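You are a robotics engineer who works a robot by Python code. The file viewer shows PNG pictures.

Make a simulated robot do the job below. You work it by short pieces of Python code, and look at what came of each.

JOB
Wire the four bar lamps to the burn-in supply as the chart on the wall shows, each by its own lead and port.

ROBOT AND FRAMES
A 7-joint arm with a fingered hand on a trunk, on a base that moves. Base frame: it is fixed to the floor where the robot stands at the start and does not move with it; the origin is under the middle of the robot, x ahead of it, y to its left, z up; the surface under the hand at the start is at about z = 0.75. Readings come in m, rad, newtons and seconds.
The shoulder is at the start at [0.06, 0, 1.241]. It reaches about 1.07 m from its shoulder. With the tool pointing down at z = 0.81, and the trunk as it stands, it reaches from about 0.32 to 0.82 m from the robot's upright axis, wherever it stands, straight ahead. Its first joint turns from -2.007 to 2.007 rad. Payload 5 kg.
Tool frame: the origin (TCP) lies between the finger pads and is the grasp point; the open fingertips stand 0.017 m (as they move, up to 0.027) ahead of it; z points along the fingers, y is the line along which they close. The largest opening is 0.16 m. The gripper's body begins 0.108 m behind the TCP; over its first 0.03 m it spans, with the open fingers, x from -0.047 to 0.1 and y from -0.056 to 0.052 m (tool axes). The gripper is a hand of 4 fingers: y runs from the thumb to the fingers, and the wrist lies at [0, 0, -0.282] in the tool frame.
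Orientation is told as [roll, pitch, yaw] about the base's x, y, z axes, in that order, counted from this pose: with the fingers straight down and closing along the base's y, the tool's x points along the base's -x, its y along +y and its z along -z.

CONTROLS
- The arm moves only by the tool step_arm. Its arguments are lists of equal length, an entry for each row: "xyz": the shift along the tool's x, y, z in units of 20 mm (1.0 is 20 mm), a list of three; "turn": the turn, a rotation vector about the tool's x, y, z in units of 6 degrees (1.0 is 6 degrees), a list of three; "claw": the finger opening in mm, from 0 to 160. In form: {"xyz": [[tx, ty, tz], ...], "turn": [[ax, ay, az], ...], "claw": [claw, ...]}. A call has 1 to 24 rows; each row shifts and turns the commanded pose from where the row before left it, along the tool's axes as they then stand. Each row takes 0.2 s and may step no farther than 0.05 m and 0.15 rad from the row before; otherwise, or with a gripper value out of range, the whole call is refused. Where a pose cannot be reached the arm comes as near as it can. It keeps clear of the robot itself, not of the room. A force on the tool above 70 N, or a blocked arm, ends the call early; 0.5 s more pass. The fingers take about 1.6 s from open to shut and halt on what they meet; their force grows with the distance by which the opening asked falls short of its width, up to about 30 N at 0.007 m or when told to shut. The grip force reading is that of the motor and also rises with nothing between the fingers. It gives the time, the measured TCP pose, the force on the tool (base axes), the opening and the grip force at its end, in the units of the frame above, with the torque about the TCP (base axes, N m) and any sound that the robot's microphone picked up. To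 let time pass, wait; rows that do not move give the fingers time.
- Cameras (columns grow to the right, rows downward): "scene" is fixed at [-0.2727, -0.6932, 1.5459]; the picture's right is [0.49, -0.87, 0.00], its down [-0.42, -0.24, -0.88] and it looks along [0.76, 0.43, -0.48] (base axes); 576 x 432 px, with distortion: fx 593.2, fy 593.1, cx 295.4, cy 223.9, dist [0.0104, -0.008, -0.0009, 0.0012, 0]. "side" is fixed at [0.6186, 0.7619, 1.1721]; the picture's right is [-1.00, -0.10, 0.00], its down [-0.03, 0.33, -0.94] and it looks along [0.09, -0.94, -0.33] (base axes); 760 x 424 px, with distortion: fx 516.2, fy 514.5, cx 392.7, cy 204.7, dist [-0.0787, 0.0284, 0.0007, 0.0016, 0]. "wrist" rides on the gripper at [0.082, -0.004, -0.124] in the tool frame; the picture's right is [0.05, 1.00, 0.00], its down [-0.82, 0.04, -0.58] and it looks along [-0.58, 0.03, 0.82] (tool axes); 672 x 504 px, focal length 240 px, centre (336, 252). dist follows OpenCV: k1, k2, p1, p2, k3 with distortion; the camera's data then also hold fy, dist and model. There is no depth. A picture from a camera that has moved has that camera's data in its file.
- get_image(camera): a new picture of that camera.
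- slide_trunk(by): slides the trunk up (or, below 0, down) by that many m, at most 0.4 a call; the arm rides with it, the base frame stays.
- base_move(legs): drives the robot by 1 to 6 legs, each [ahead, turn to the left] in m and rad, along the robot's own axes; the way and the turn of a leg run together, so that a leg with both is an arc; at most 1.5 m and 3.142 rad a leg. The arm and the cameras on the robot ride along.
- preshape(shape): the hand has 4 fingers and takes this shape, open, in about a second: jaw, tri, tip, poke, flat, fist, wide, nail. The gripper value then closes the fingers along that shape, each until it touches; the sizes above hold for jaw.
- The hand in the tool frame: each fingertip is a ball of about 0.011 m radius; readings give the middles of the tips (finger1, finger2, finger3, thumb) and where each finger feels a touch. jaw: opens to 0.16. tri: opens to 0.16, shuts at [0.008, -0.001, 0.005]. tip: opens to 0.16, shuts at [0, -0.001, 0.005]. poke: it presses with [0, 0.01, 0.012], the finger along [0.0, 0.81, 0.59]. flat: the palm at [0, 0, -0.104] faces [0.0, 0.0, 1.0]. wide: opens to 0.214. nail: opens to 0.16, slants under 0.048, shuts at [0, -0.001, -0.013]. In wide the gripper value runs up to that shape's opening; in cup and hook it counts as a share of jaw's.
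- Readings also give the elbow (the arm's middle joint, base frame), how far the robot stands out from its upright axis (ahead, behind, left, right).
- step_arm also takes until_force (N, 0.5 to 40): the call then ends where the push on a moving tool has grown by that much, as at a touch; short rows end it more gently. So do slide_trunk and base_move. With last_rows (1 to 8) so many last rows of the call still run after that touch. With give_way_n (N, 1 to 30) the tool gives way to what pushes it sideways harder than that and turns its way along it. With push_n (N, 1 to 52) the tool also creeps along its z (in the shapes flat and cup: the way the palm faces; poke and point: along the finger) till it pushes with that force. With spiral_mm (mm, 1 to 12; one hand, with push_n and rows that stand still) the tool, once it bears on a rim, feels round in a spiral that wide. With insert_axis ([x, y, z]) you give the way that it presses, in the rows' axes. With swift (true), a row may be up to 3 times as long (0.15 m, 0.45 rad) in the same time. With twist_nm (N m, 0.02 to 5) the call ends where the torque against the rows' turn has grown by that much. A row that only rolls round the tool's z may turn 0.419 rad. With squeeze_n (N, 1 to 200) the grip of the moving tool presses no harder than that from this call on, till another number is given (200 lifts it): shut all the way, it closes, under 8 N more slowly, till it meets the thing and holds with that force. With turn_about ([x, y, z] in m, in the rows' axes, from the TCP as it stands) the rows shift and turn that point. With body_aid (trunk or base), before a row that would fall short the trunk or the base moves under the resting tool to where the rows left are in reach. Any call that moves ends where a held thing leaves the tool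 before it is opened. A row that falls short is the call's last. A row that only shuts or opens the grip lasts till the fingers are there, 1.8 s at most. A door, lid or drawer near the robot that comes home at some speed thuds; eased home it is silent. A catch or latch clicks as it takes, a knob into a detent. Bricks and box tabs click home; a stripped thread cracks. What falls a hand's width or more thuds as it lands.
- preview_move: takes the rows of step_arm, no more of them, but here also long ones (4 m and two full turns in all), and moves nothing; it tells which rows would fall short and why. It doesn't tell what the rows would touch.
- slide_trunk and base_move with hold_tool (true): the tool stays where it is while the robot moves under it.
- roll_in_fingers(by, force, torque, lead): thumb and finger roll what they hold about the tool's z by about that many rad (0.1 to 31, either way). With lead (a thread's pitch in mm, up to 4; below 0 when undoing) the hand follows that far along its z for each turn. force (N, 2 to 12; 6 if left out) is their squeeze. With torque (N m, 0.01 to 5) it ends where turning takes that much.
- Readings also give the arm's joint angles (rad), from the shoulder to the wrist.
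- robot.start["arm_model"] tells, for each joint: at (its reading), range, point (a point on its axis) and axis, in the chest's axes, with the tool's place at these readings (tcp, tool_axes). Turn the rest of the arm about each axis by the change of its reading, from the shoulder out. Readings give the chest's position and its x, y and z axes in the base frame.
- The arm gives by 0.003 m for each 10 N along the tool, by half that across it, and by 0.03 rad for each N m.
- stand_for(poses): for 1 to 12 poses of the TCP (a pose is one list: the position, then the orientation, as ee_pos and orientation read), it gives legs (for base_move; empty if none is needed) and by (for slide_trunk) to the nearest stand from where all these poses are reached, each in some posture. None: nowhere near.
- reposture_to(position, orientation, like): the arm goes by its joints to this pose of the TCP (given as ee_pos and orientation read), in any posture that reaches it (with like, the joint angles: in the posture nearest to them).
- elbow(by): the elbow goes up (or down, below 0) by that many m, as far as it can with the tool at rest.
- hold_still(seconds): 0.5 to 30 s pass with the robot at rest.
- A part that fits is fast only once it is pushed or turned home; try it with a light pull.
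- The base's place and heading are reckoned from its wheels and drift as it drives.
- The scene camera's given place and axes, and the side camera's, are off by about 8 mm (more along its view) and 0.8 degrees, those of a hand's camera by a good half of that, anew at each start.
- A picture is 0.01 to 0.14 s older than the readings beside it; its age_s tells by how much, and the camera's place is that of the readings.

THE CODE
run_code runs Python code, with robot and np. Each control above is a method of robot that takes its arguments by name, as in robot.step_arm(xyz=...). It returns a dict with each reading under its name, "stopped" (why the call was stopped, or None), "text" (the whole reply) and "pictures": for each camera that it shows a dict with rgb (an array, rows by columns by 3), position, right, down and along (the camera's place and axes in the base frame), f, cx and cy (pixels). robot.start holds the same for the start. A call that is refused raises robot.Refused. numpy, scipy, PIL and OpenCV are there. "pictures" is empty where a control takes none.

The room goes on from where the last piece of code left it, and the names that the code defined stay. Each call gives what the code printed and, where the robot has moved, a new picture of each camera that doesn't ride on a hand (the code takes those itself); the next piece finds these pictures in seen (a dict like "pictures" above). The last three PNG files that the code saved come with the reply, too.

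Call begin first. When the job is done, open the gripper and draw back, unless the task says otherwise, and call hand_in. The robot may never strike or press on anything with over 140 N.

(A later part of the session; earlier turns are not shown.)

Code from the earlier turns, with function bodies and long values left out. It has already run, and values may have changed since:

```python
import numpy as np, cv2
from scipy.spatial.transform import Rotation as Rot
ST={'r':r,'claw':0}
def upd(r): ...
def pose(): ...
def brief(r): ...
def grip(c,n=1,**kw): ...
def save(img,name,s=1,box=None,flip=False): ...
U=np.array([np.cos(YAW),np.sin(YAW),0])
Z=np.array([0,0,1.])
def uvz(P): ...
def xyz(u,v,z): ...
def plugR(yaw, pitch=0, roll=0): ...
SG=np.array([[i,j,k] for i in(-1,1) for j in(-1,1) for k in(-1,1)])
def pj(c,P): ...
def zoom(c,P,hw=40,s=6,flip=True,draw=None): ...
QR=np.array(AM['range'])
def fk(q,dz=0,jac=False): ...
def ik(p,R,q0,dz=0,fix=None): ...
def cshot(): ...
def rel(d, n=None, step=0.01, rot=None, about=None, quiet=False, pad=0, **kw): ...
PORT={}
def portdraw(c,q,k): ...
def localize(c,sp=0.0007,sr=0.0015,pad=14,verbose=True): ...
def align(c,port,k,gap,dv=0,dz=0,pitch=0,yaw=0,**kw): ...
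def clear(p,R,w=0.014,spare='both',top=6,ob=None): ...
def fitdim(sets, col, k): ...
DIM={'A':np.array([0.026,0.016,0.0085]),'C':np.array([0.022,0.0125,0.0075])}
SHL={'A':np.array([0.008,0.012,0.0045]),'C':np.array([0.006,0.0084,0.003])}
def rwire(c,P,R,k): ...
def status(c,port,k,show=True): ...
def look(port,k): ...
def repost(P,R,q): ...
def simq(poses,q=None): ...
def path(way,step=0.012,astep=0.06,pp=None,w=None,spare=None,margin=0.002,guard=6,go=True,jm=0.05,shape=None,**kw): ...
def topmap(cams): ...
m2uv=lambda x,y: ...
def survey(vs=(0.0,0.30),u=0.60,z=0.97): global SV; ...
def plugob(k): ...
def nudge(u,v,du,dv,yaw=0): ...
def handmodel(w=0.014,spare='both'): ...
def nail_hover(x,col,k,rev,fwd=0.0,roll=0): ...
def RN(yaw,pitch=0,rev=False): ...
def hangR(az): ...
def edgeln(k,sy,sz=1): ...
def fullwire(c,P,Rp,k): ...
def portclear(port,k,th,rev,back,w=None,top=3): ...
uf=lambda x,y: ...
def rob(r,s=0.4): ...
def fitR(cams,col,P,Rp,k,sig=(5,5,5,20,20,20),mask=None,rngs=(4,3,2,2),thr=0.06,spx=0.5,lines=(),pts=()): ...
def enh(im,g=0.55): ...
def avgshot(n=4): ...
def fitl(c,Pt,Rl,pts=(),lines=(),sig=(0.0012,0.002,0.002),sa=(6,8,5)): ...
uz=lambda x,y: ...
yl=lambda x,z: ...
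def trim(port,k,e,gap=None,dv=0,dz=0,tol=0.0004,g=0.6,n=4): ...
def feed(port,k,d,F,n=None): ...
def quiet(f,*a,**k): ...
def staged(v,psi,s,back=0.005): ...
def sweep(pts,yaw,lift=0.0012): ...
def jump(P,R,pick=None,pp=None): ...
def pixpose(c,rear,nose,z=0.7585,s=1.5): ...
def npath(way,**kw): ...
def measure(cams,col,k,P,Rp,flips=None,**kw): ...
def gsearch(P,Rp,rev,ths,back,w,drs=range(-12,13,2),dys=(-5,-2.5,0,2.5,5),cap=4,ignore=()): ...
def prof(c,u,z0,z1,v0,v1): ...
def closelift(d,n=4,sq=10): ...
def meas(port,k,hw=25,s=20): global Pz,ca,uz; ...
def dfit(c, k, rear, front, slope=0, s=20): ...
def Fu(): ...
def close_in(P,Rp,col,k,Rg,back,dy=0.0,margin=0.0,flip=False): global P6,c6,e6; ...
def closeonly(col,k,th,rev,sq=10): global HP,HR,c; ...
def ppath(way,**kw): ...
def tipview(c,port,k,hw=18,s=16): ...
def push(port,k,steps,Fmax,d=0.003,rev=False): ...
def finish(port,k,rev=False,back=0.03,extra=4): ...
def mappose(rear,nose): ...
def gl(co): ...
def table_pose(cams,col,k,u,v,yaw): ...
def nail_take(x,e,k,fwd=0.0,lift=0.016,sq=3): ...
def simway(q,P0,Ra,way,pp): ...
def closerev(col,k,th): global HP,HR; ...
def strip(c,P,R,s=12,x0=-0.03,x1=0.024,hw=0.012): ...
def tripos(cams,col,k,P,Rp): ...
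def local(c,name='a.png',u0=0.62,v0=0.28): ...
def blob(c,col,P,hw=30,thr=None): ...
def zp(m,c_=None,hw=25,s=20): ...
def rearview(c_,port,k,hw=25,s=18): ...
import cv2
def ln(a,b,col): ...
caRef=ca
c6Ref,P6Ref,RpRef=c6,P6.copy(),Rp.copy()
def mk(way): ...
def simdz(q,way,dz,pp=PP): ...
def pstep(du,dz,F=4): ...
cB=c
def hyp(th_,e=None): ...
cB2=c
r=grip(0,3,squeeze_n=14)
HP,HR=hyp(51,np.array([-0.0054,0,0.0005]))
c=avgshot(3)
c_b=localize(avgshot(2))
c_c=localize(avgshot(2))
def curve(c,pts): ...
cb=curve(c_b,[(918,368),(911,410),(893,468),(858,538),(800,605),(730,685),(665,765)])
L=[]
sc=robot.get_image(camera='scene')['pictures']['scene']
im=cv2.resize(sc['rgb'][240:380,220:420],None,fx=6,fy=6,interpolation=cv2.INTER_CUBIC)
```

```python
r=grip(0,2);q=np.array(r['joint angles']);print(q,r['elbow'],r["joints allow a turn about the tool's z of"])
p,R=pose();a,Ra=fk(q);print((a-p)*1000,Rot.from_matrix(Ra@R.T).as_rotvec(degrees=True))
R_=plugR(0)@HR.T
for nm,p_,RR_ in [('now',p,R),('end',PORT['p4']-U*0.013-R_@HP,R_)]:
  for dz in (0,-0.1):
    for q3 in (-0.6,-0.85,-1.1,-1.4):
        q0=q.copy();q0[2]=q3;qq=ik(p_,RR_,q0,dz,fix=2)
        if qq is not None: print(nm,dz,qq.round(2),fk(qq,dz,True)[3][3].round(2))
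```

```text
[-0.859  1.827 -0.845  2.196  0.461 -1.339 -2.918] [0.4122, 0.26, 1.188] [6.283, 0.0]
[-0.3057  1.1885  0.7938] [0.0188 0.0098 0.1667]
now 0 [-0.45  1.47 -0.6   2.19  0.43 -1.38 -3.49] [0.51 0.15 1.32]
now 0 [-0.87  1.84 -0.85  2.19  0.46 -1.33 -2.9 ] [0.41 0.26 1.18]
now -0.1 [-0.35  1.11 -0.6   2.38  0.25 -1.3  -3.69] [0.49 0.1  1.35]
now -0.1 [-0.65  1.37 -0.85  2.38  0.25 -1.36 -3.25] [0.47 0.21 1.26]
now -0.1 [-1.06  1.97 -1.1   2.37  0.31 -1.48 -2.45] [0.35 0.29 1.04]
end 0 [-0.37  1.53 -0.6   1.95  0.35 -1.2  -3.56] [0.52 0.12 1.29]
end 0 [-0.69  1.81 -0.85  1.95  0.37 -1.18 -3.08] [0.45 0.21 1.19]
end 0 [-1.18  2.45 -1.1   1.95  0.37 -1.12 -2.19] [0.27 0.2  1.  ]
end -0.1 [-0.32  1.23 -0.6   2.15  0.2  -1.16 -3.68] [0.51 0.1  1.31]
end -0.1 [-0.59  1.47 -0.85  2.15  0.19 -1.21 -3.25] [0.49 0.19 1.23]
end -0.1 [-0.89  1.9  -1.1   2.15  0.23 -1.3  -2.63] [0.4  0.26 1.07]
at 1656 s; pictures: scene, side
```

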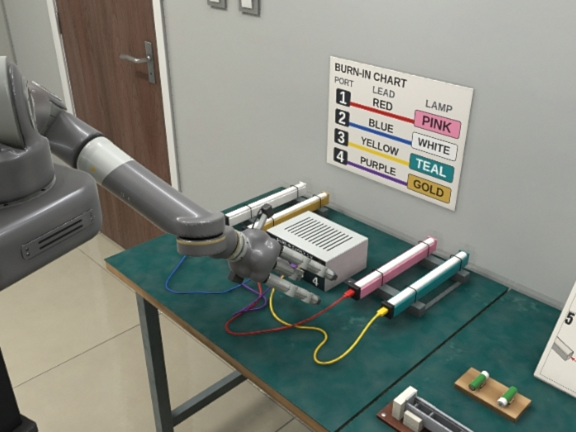

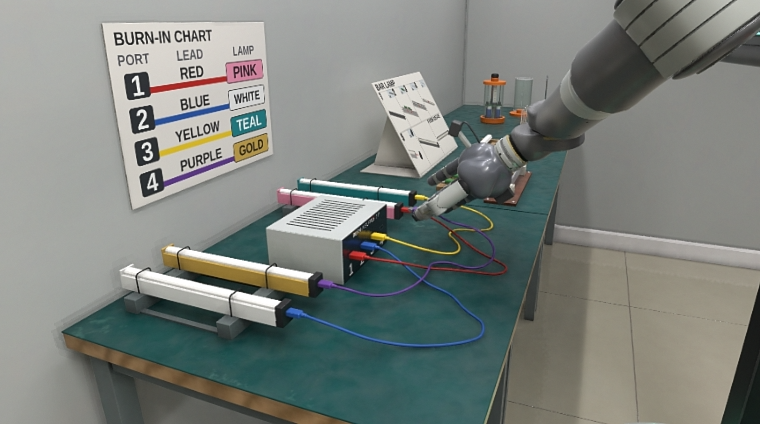

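```python
r=upd(robot.elbow(by=-0.10));brief(r);print(r['joint angles'],r['elbow'])
r=grip(0,3,squeeze_n=20);brief(r);print(r['fingertips'])
ca=localize(avgshot(4))
S=[strip(c6Ref,P6Ref,RpRef,s=18,x1=0.025),strip(ca,ca['tcp']+ca['R']@HP,ca['R']@HR,s=18,x1=0.025)]
save(np.hstack(S),'b.png',1)
```

```text
t 1656.3 pos [0.6535, -0.1549, 0.8409] ori [0.001, 0.893, 2.876] F [-1.0, 0.3, 0.1] T [0.04, -0.02, 0.0] w 0.0118 gf 13.7 stop: None ['touch: [-, [-0.0006, 0.008, 0.0062], -, [-0.0005, -0.0078, 0.0039]]', 'out of reach, approached as far as the arm can: row 1']
[-0.859, 1.827, -0.845, 2.196, 0.461, -1.339, -2.918] [0.4122, 0.26, 1.188]
t 1657.0 pos [0.6535, -0.1549, 0.8409] ori [0.001, 0.893, 2.876] F [-0.2, 0.0, -0.7] T [-0.01, 0.02, 0.01] w 0.0118 gf 19.5 stop: None ['mean force: [0.05, 0.13, -0.07]', 'touch: [-, [-0.0001, 0.0084, 0.0046], -, [-0.0002, -0.007, 0.0045]]']
[[0.0306, 0.108, -0.0006], [-0.0004, 0.0158, 0.0065], [-0.0301, 0.0949, 0.0041], [-0.0002, -0.0167, 0.0031]]
loc ['d1', 'd4', 'p4', 't', 't', 't', 't', 't', 'vent', 'vent', 'vent'] shift uvz [ 0.67 -0.35  1.2 ] rms px 0.35
at 1659 s; pictures: scene, side, b.png
```

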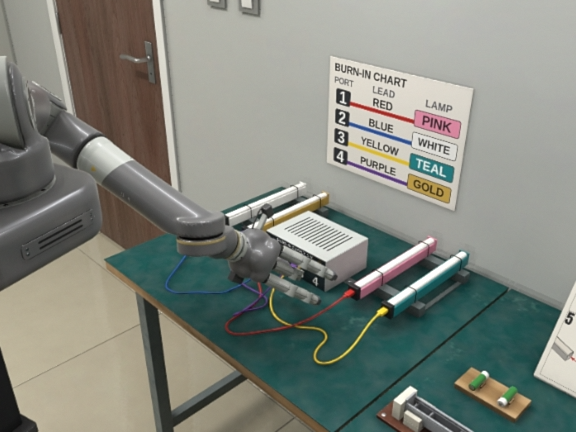

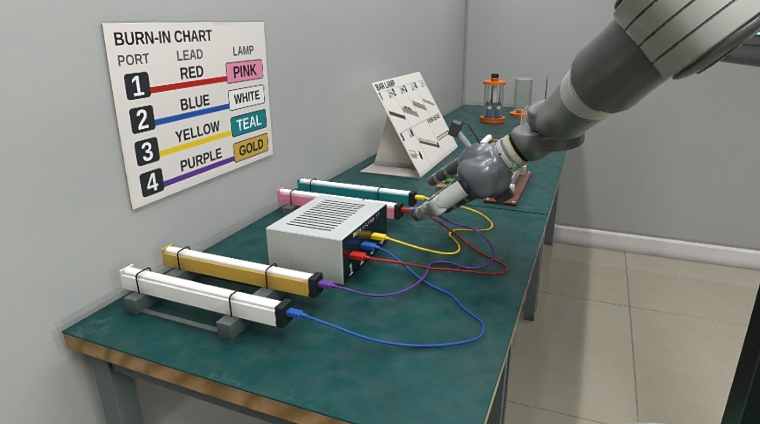

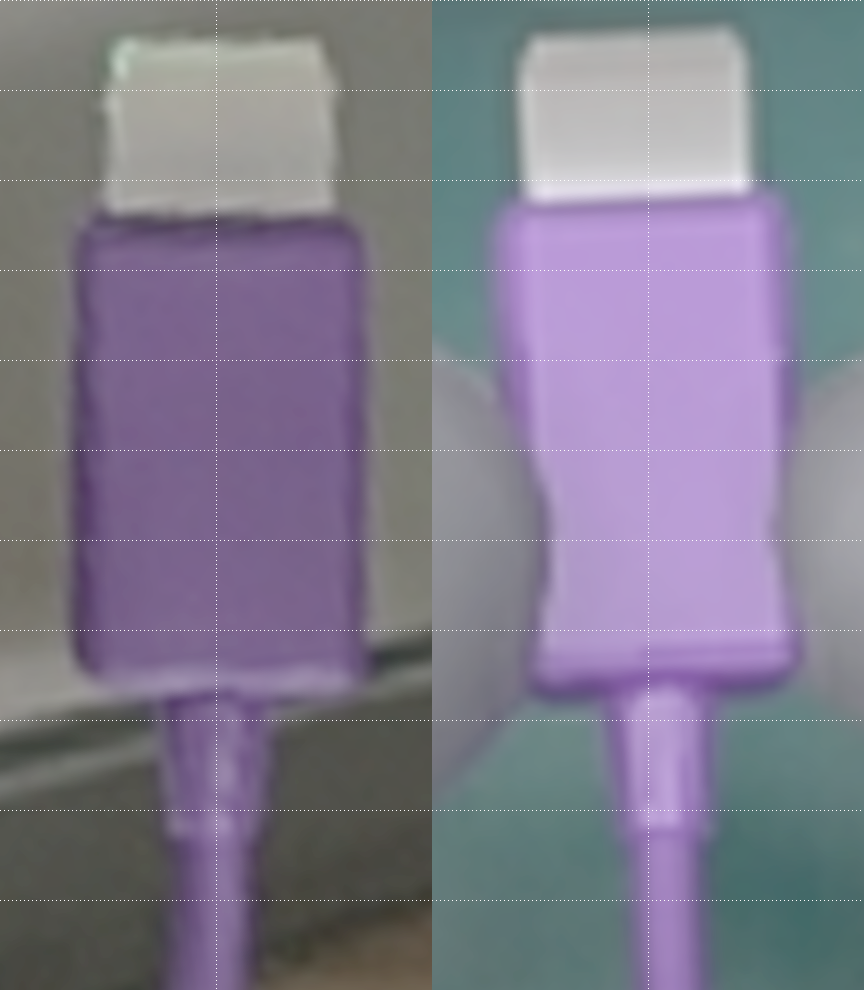

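```python
for i in range(2):
    r=upd(robot.slide_trunk(by=-0.06,hold_tool=True));brief(r);print(r['joint angles'],r['elbow'],r['chest position'])
    r=upd(robot.elbow(by=-0.04));brief(r);print(r['joint angles'],r['elbow'],r['chest position'])
```

```text
t 1660.7 pos [0.6533, -0.155, 0.8416] ori [0.003, 0.893, 2.876] F [0.1, 0.0, -0.9] T [0.0, -0.03, -0.02] w 0.0118 gf 19.6 stop: None ['touch: [-, [-0.0008, 0.008, 0.0048], -, [0.0006, -0.0067, 0.0036]]']
[-0.866, 1.724, -0.932, 2.313, 0.356, -1.395, -2.875] [0.4175, 0.2674, 1.1668] [0.0891, -0.0009, 1.253]
t 1661.6 pos [0.6532, -0.1548, 0.8414] ori [0.003, 0.893, 2.876] F [0.0, 1.2, 0.1] T [0.0, -0.02, 0.01] w 0.0118 gf 20.1 stop: None ['touch: [-, [0.0007, 0.0077, 0.0044], -, [0.0001, -0.0071, 0.0032]]', 'out of reach, approached as far as the arm can: row 1']
[-0.901, 1.768, -0.953, 2.316, 0.356, -1.4, -2.81] [0.406, 0.2733, 1.1479] [0.0888, 0.0007, 1.2491]
t 1663.2 pos [0.6534, -0.1549, 0.8415] ori [0.003, 0.893, 2.876] F [-0.4, -0.7, -0.7] T [-0.01, 0.04, -0.01] w 0.0118 gf 19.9 stop: None ['touch: [-, [0.0002, 0.008, 0.0048], -, [0.0008, -0.0074, 0.0045]]']
[-0.908, 1.672, -1.066, 2.409, 0.232, -1.449, -2.77] [0.4139, 0.2823, 1.1335] [0.0889, -0.0005, 1.1902]
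t 1664.2 pos [0.6534, -0.1549, 0.841] ori [0.0, 0.893, 2.874] F [0.5, 0.4, -0.3] T [0.0, -0.01, 0.02] w 0.0118 gf 19.7 stop: None ['touch: [-, [0.0005, 0.0079, 0.0053], -, [0.0005, -0.0072, 0.0046]]']
[-0.963, 1.78, -1.098, 2.407, 0.251, -1.473, -2.635] [0.3912, 0.2871, 1.0944] [0.0897, 0.0007, 1.1934]
at 1664 s; pictures: scene, side
```

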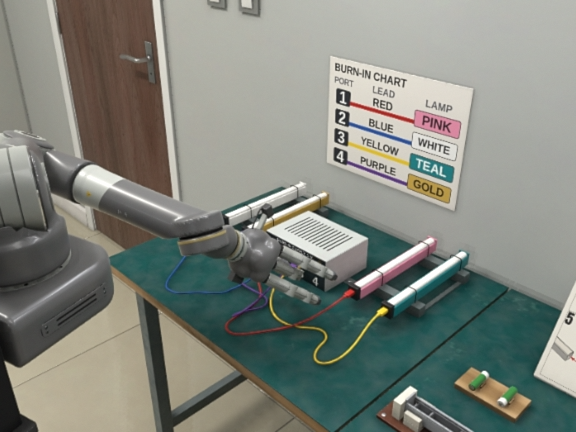

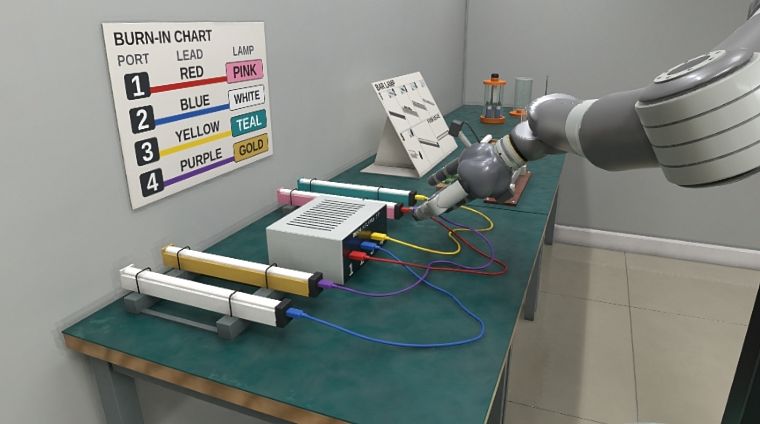

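```python
HP,HR=hyp(52,np.array([-0.0051,0,0.0005]))
HP=HP+HR@np.array([0,-0.00012,0]);HR=HR@Rot.from_euler('z',2.5,degrees=True).as_matrix()
c=localize(cshot());off=uvz(c['tcp']-np.array(ST['r']['ee_pos']))
pu,pv,pz=uvz(PORT['p4'])
ppath([((pu-0.021-0.017-off[0],pv+0.002-off[1],0.835),0,0),((pu-0.021-0.016-off[0],pv+0.001-off[1],pz+0.001-off[2]),0,0)],guard=3,step=0.006)
grip(0,2)
c,e=look('p4','A')
meas('p4','A',50,10)
save(ca['rgb'],'b.png',2)
```

```text
loc ['d1', 'd4', 'p4', 't', 't', 't', 't', 't', 'vent', 'vent', 'vent'] shift uvz [ 0.7  -0.37  1.21] rms px 0.35
rows 14 least clearance ('thumb/p3_boot', 8.3, 14) joint margin (0.17, 4) q end [-0.9  1.9 -1.1  2.2  0.2 -1.3 -2.6]
t 1668.5 pos [0.6924, -0.165, 0.8005] ori [-0.002, 0.909, 2.821] F [0.9, 0.1, -0.1] T [0.04, 0.02, -0.01] w 0.0118 gf 20.0 stop: None ['touch: [-, [-0.0003, 0.0079, 0.0046], -, [-0.0004, -0.0085, 0.0034]]']
   q [-0.92, 1.801, -1.052, 2.241, 0.241, -1.269, -2.709]
loc ['d1', 't', 't', 't', 't', 't', 'vent', 'vent', 'vent'] shift uvz [0.93 0.27 0.67] rms px 0.6
tip-port mm [-15.44   0.83   1.52] yaw,pitch(down+),roll [-0.1 -0.1  0.1]
   F uvz [-0.1  0.1 -0. ] ['touch: [-, [-0.0002, 0.0078, 0.0055], -, [0.0002, -0.008, 0.0036]]'] 0.0118 20.1
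loc ['d1', 't', 't', 't', 't', 't', 'vent', 'vent', 'vent'] shift uvz [0.99 0.25 0.6 ] rms px 0.62
tip-port mm [-15.37   0.83   1.45] yaw,pitch(down+),roll [-0.  -0.1  0.1]
at 1671 s; pictures: scene, side, a.png, b.png
```

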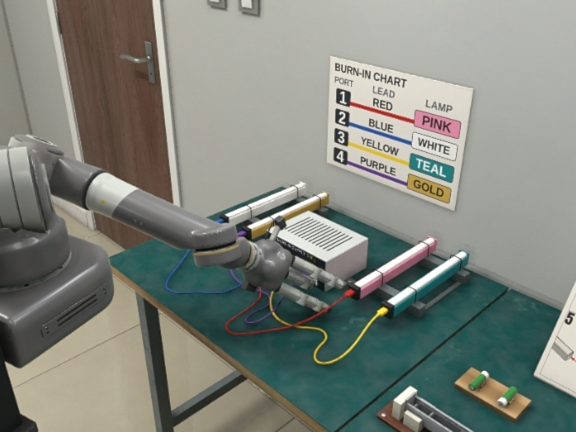

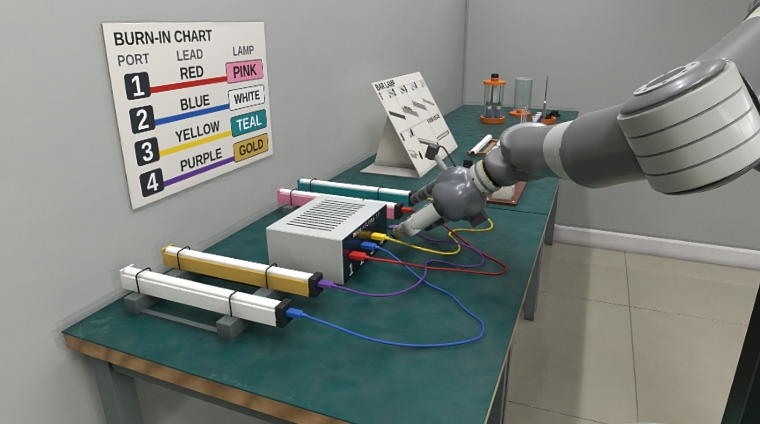

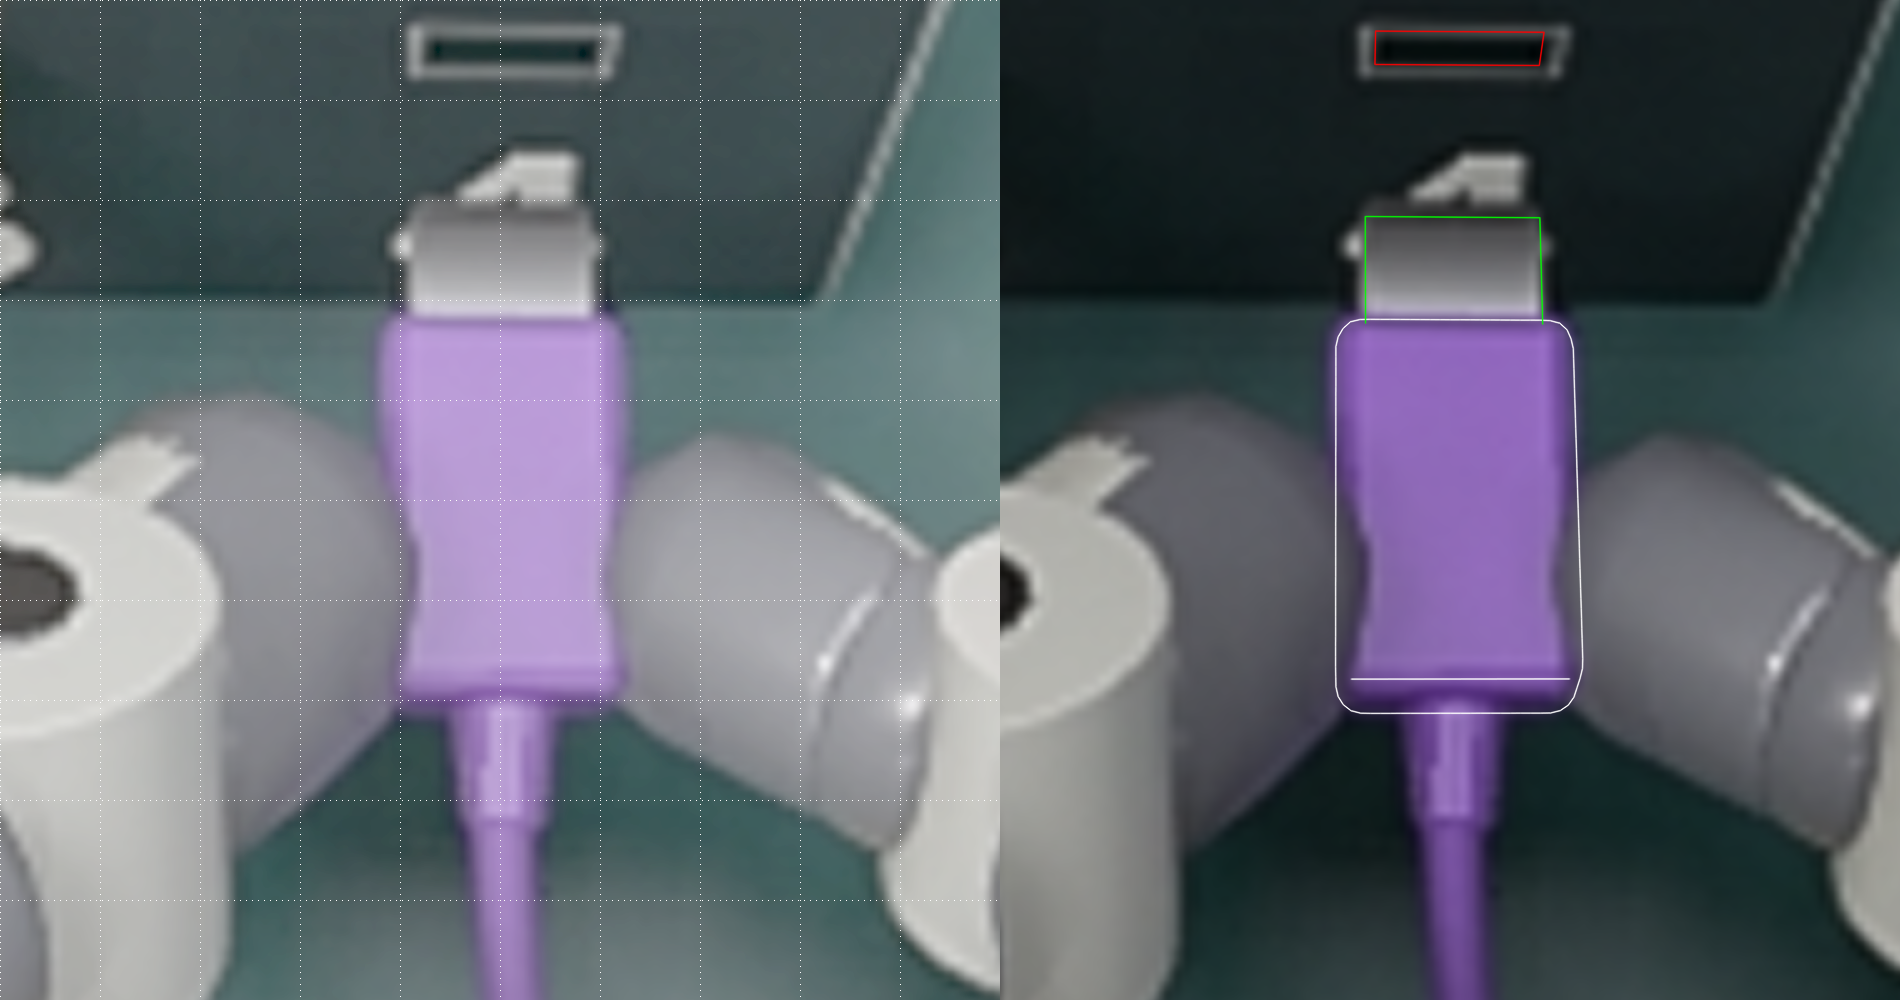

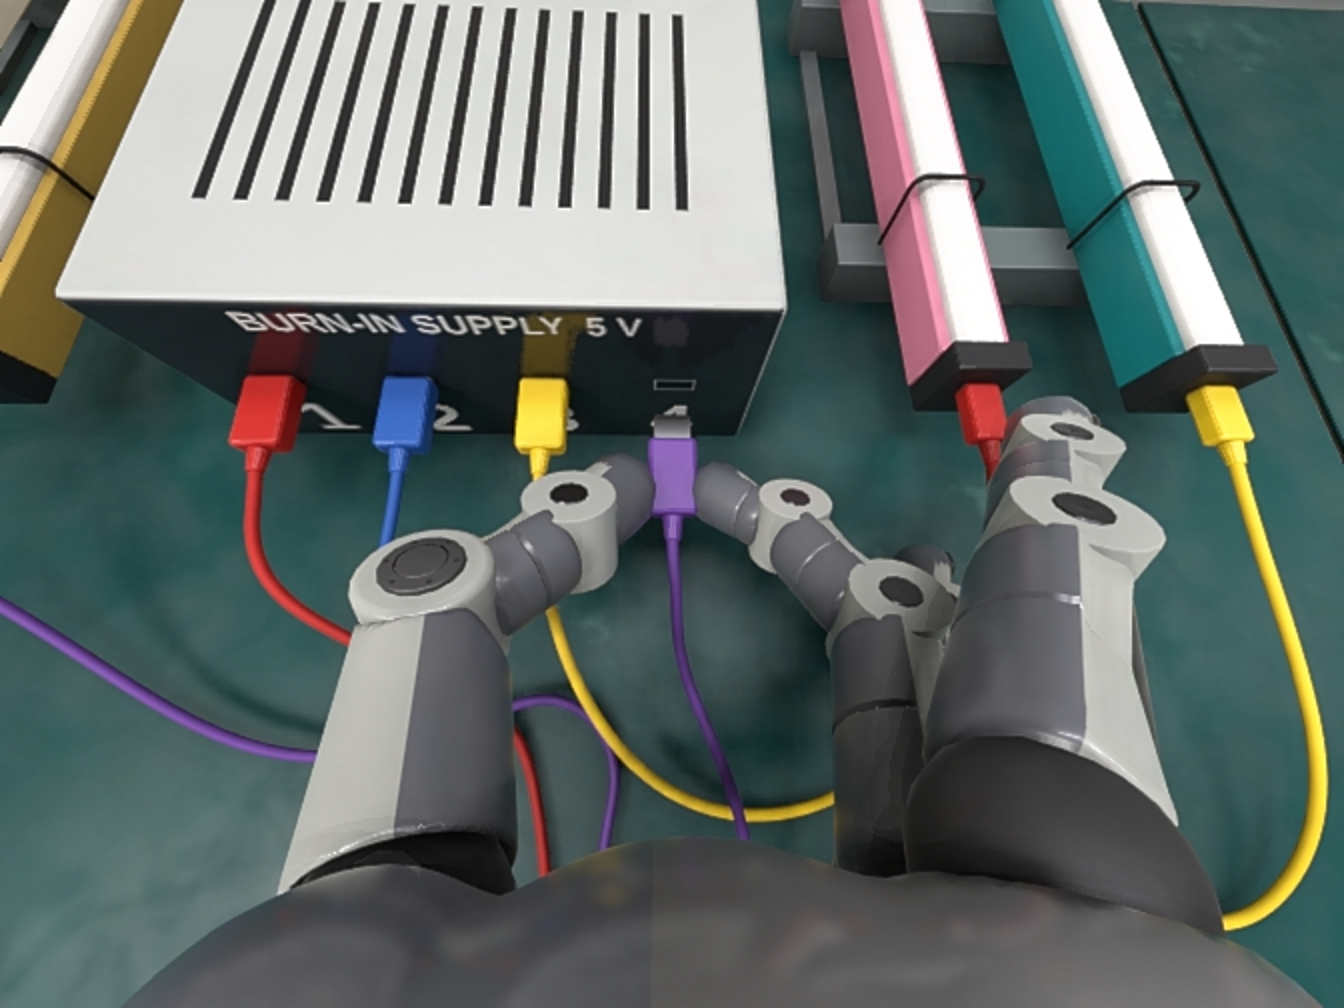

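```python
for n_,c_ in [('ref',caRef),('B',cB),('B2',cB2),('now',ca)]: print(n_,(np.array(c_['tips'])[[1,3]]*1000).round(1).tolist())
ca=localize(avgshot(8))
def mir(P_): 
    P_=np.atleast_2d(P_);return P_-2*((P_-PORT['p4'])@U)[:,None]*U
def boxl(c,Pc,Rc,dim,m,col):
    C=Pc+(SG*dim/2)@Rc.T
    if m: C=mir(C)
    q=pj(c,C);return [(q[[1,5,7,3]],col,True),(q[[4,5,7,6]],col,True)]
Pw=ca['tcp']+ca['R']@HP;Rw=ca['R']@HR
d=boxl(ca,Pw+Rw[:,0]*0.017,Rw,SHL['A'],1,(0,255,0))+boxl(ca,Pw,Rw,DIM['A'],1,(255,255,0))+portdraw(ca,PORT['p4'],'A')
Q=PORT['p4']+Z*0.008
def stretch(im,lo=0,hi=90): return (np.clip((im.astype(float)-lo)/(hi-lo),0,1)*255).astype('u1')
a=zoom(ca,Q,36,12,flip=False);b=zoom(dict(ca,rgb=stretch(ca['rgb'])),Q,36,12,flip=False,draw=d)
save(np.hstack([stretch(a),b]),'a.png',1);print(SG,SHL)
```

```text
ref [[0.1, 15.7, 6.2], [0.2, -17.5, 4.5]]
B [[0.1, 15.7, 6.2], [0.2, -17.5, 4.5]]
B2 [[0.6, 16.7, 6.2], [0.1, -17.9, 4.9]]
now [[-0.4, 15.8, 6.5], [-0.2, -16.7, 3.1]]
loc ['d1', 't', 't', 't', 't', 't', 'vent', 'vent', 'vent'] shift uvz [0.99 0.25 0.6 ] rms px 0.62
[[-1 -1 -1]
 [-1 -1  1]
 [-1  1 -1]
 [-1  1  1]
 [ 1 -1 -1]
 [ 1 -1  1]
 [ 1  1 -1]
 [ 1  1  1]] {'A': array([0.008 , 0.012 , 0.0045]), 'C': array([0.006 , 0.0084, 0.003 ])}
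at 1675 s; pictures: scene, side, a.png
```

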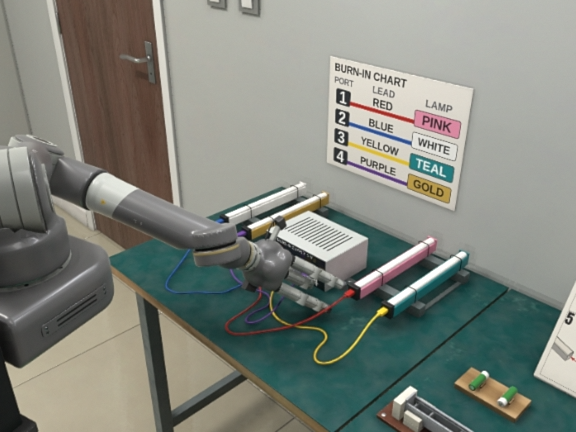

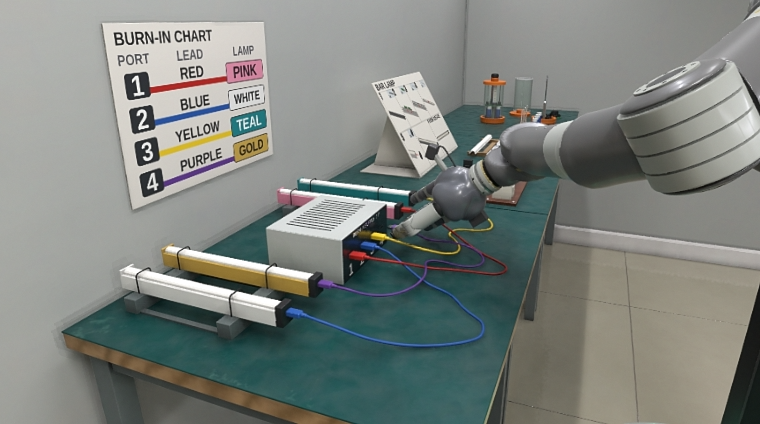

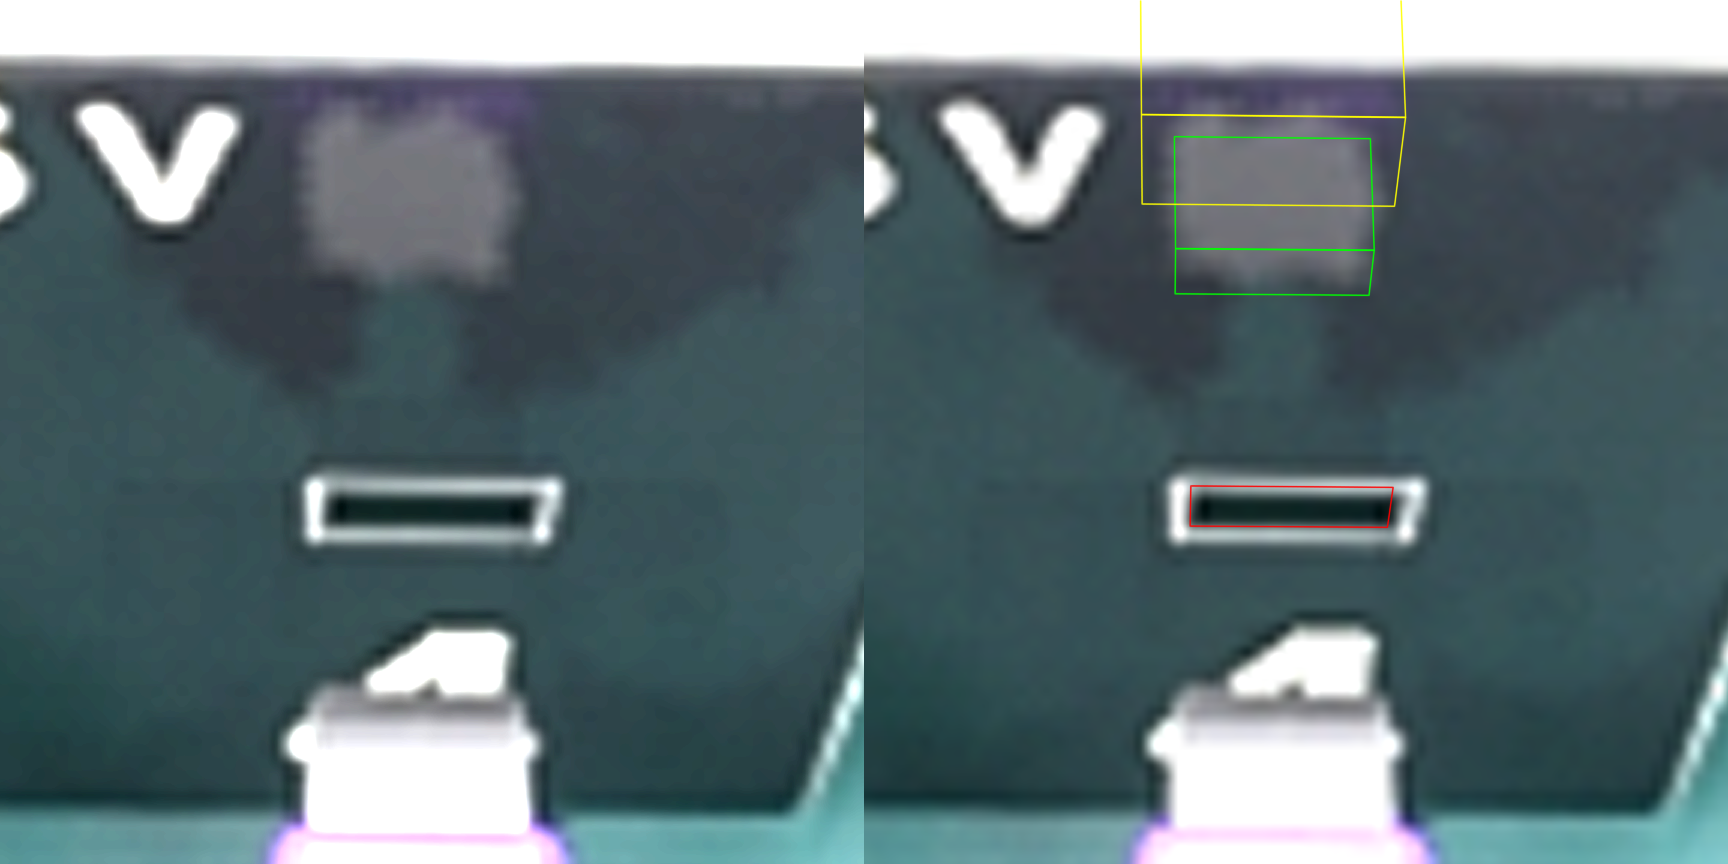

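```python
c,e=look('p4','A')
align(c,'p4','A',0.009,dv=-0.0006,dz=-0.0003,until_force=3,pad=2)
c,e=look('p4','A')
c,e=trim('p4','A',e,gap=0.003,dv=-0.0006,dz=-0.0003)
c,e=trim('p4','A',e,gap=0.003,dv=-0.0006,dz=-0.0003,g=0.3,n=6)
ca=localize(avgshot(5));status(ca,'p4','A')
Pw=ca['tcp']+ca['R']@HP;Rw=ca['R']@HR
d=boxl(ca,Pw+Rw[:,0]*0.017,Rw,SHL['A'],1,(0,255,0))+boxl(ca,Pw,Rw,DIM['A'],1,(255,255,0))+portdraw(ca,PORT['p4'],'A')+rwire(ca,Pw,Rw,'A')
Q=PORT['p4']
save(np.hstack([enh(zoom(ca,Q,30,14,flip=False),0.5),zoom(dict(ca,rgb=stretch(ca['rgb'],0,140)),Q,30,14,flip=False,draw=d)]),'a.png',1);print(ST['r']['joint angles'])
```

```text
loc ['d1', 't', 't', 't', 't', 't', 'vent', 'vent', 'vent'] shift uvz [1.   0.25 0.6 ] rms px 0.62
tip-port mm [-15.37   0.83   1.45] yaw,pitch(down+),roll [-0.  -0.1  0.1]
   F uvz [0.4 0.2 0.2] ['touch: [-, [0.0001, 0.0079, 0.0056], -, [0.0, -0.0075, 0.0036]]'] 0.0118 19.8
tip-port mm [-15.37   0.83   1.45] yaw,pitch(down+),roll [-0.  -0.1  0.1]
t 1676.6 pos [0.6996, -0.1675, 0.7994] ori [-0.002, 0.909, 2.819] F [0.9, 0.0, 0.1] T [0.01, -0.01, 0.02] w 0.0118 gf 19.9 stop: None ['mean force: [-0.06, 0.04, -0.42]', 'touch: [-, [0.0, 0.008, 0.0055], -, [-0.0002, -0.008, 0.0041]]']
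loc ['d1', 'p4', 't', 't', 't', 't', 't', 'vent', 'vent', 'vent'] shift uvz [ 0.41 -0.99  0.78] rms px 0.65
tip-port mm [-8.3  -0.38  0.74] yaw,pitch(down+),roll [-0.  -0.1  0.1]
   F uvz [-0.1 -0.2  0.1] ['touch: [-, [-0.0001, 0.0082, 0.0048], -, [-0.0007, -0.0072, 0.0037]]'] 0.0118 20.2
tip-port mm [-6.72 -0.75 -0.18] yaw,pitch(down+),roll [-0.1 -0.   0.1]
tip-port mm [-3.8  -0.74 -0.79] yaw,pitch(down+),roll [-0.1 -0.1  0.1]
tip-port mm [-2.54 -0.74  0.27] yaw,pitch(down+),roll [-0.1 -0.   0.1]
tip-port mm [-3.45 -0.78  0.16] yaw,pitch(down+),roll [-0.1 -0.1  0.1]
loc ['d1', 't', 't', 't', 't', 't', 'vent', 'vent', 'vent'] shift uvz [ 0.63 -1.04  1.09] rms px 0.69
tip-port mm [-3.45 -0.77  0.18] yaw,pitch(down+),roll [-0.1 -0.1  0.1]
   F uvz [-0.3 -0.  -0.6] ['touch: [-, [0.0, 0.0072, 0.0055], -, [0.0004, -0.0086, 0.0047]]'] 0.0118 20.3
tip-port mm [-3.42 -0.65 -0.61] yaw,pitch(down+),roll [-0.1 -0.   0.1]
loc ['d1', 't', 't', 't', 't', 't', 'vent', 'vent', 'vent'] shift uvz [ 0.75 -0.09  1.05] rms px 0.68
tip-port mm [-3.42 -0.64 -0.63] yaw,pitch(down+),roll [-0.1 -0.   0.1]
   F uvz [ 0.  -0.3  0.1] ['touch: [-, [0.0008, 0.0079, 0.0056], -, [-0.0001, -0.0078, 0.0042]]'] 0.0118 19.9
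loc ['d1', 't', 't', 't', 't', 't', 'vent', 'vent', 'vent'] shift uvz [ 0.74 -0.08  1.05] rms px 0.67
tip-port mm [-3.42 -0.63 -0.63] yaw,pitch(down+),roll [-0.1 -0.   0.1]
[-0.901, 1.81, -1.068, 2.206, 0.22, -1.253, -2.702]
at 1688 s; pictures: scene, side, a.png
```

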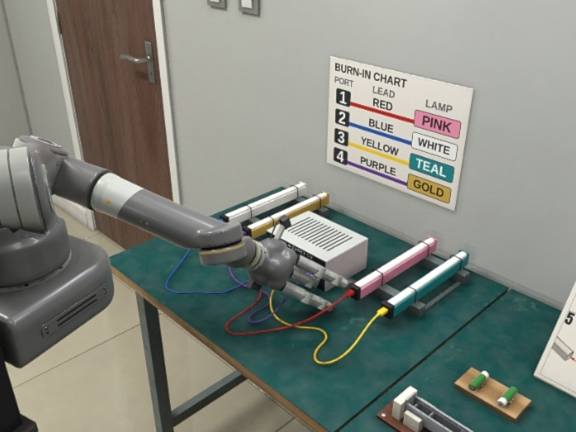

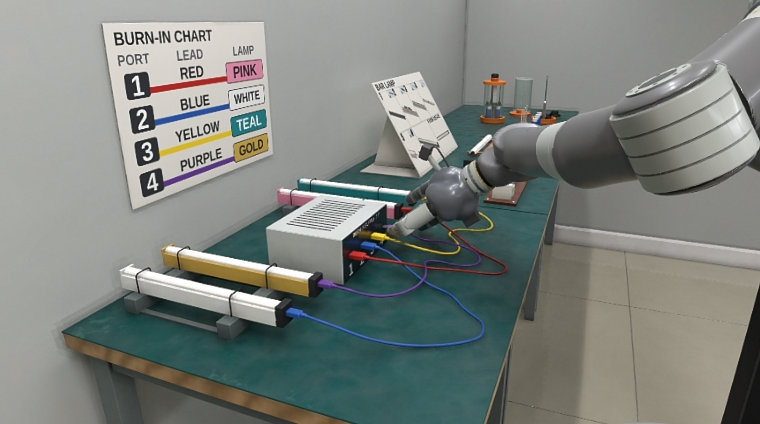

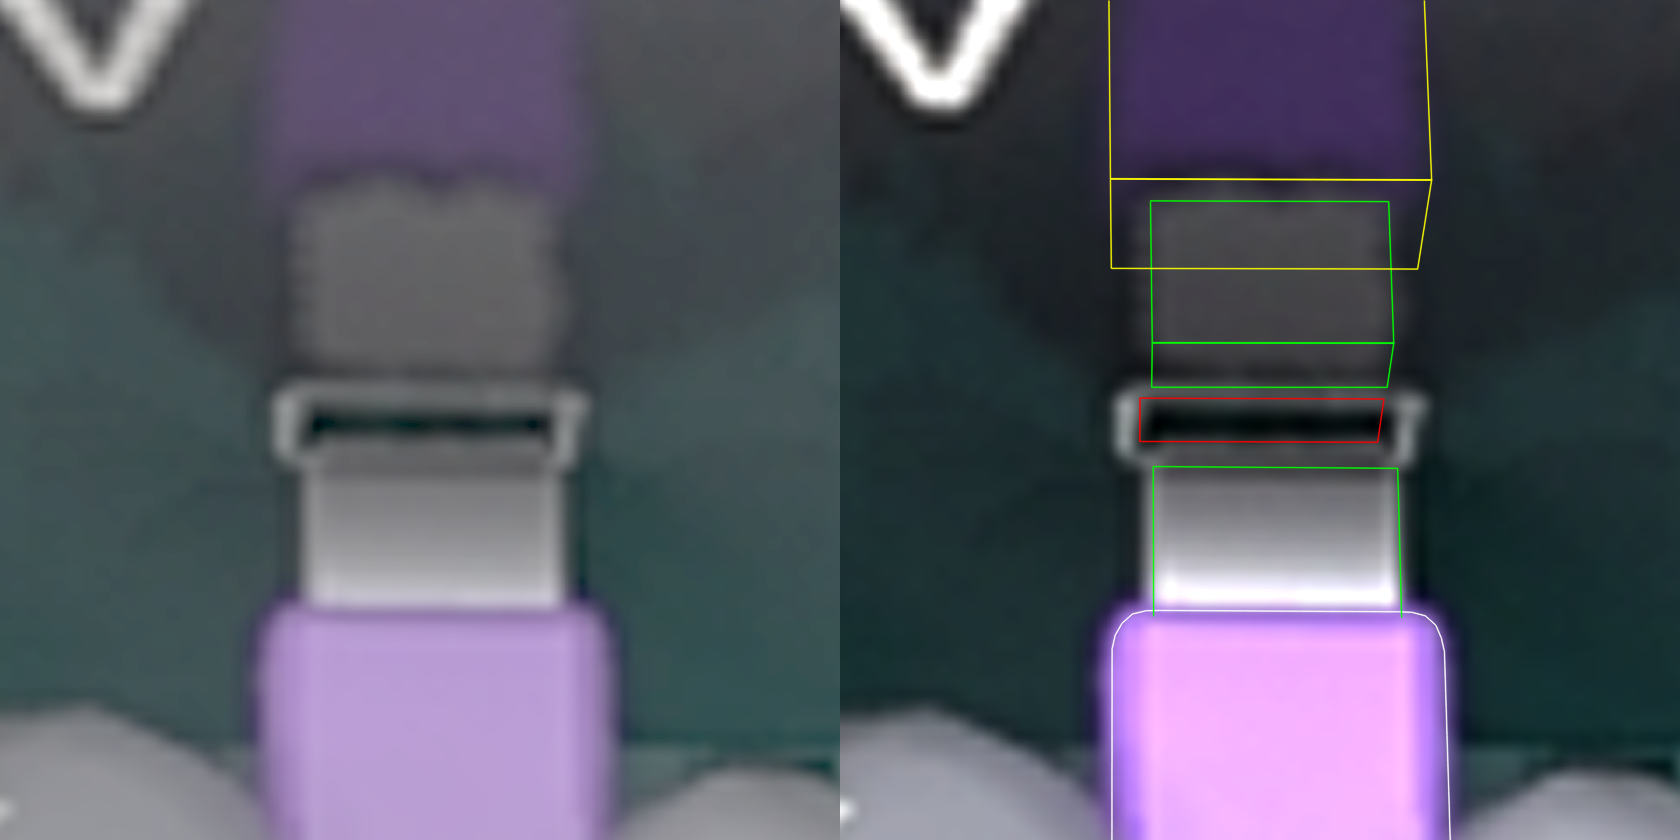

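```python
c,e,snap=push('p4','A',4,5,d=0.002,rev=True)
```

```text
tip-port mm [-1.05 -1.09  0.01] yaw,pitch(down+),roll [-0.1 -0.   0. ]
   F [ 0.  -0.3 -0.3] [] ['touch: [-, [0.0002, 0.0077, 0.0049], -, [-0.0003, -0.0082, 0.0041]]'] 0.0118
tip-port mm [ 0.77 -0.93 -0.88] yaw,pitch(down+),roll [ 0.  -0.   0.1]
   F [-2.3  0.4 -1. ] [] ['touch: [-, [0.0002, 0.0079, 0.0055], -, [-0.0003, -0.0072, 0.004]]'] 0.0119
tip-port mm [ 1.51 -1.22 -0.97] yaw,pitch(down+),roll [ 0.1 -0.   0.1]
   F [-3.9  1.  -1. ] [] ['touch: [-, [-0.0002, 0.0087, 0.0051], -, [0.0008, -0.0082, 0.0038]]'] 0.0119
tip-port mm [ 1.98 -1.16 -0.6 ] yaw,pitch(down+),roll [-0.   0.2  0. ]
   F [-6.7  1.2 -1.2] [] ['touch: [-, [-0.0005, 0.0075, 0.0052], -, [-0.0004, -0.0086, 0.0043]]'] 0.012
at 1694 s; pictures: scene, side, a.png
```

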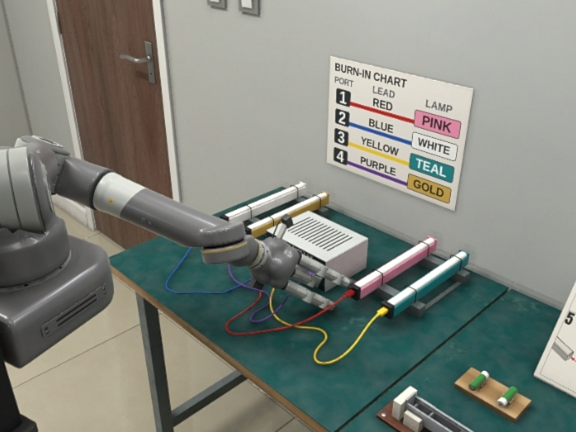

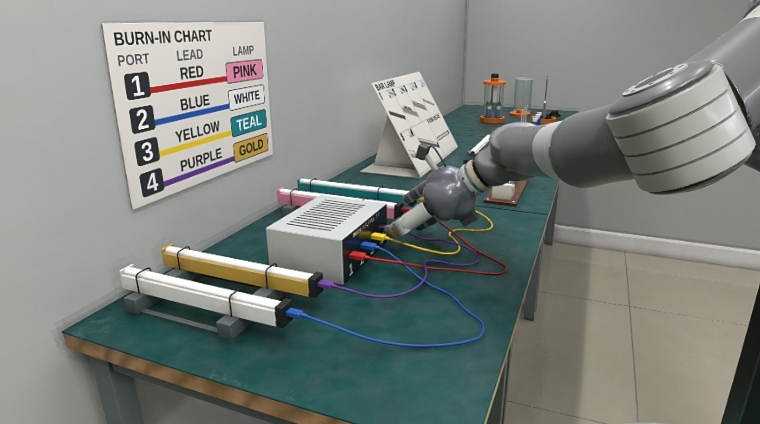

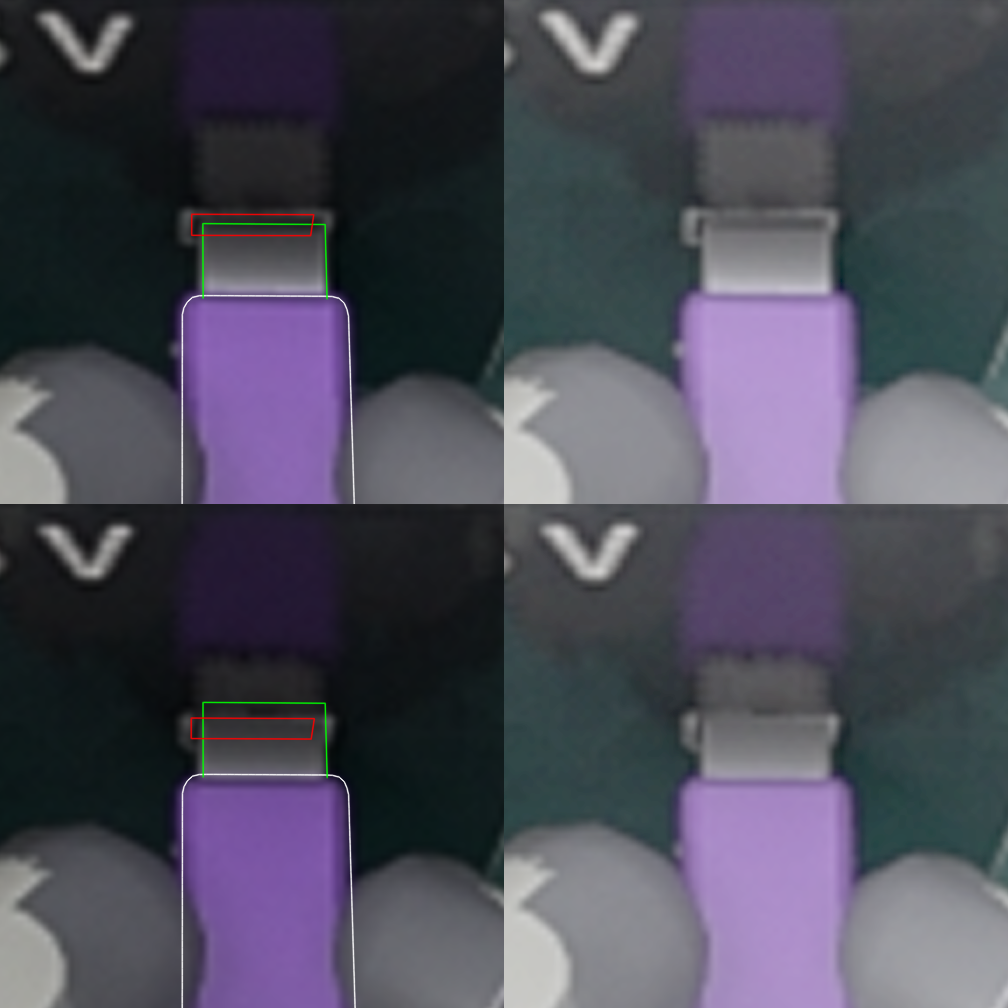

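```python
def view(n=4):
    global ca
    ca=localize(avgshot(n),verbose=False);status(ca,'p4','A');Pw=ca['tcp']+ca['R']@HP;Rw=ca['R']@HR
    d=boxl(ca,Pw+Rw[:,0]*0.017,Rw,SHL['A'],1,(0,255,0))+boxl(ca,Pw,Rw,DIM['A'],1,(255,255,0))+portdraw(ca,PORT['p4'],'A')+rwire(ca,Pw,Rw,'A')
    Q=PORT['p4']-U*0.004
    save(np.hstack([enh(zoom(ca,Q,36,12,flip=False),0.5),zoom(dict(ca,rgb=stretch(ca['rgb'],0,180)),Q,36,12,flip=False,draw=d)]),'a.png',1)
rel(xyz(0,0.0008,0),n=2,pad=3,quiet=True);c,e=look('p4','A');view()
```

```text
loc ['d1', 't', 't', 't', 't', 't', 'vent', 'vent', 'vent'] shift uvz [ 0.07 -0.11  1.62] rms px 0.74
tip-port mm [ 2.76 -1.03 -0.61] yaw,pitch(down+),roll [-0.   0.1 -0. ]
   F uvz [-5.6  0.6 -0.9] ['touch: [-, [0.0, 0.008, 0.0052], -, [-0.0006, -0.0076, 0.0045]]'] 0.012 20.1
tip-port mm [ 2.77 -1.04 -0.59] yaw,pitch(down+),roll [-0.   0.1 -0. ]
at 1698 s; pictures: scene, side, a.png
```

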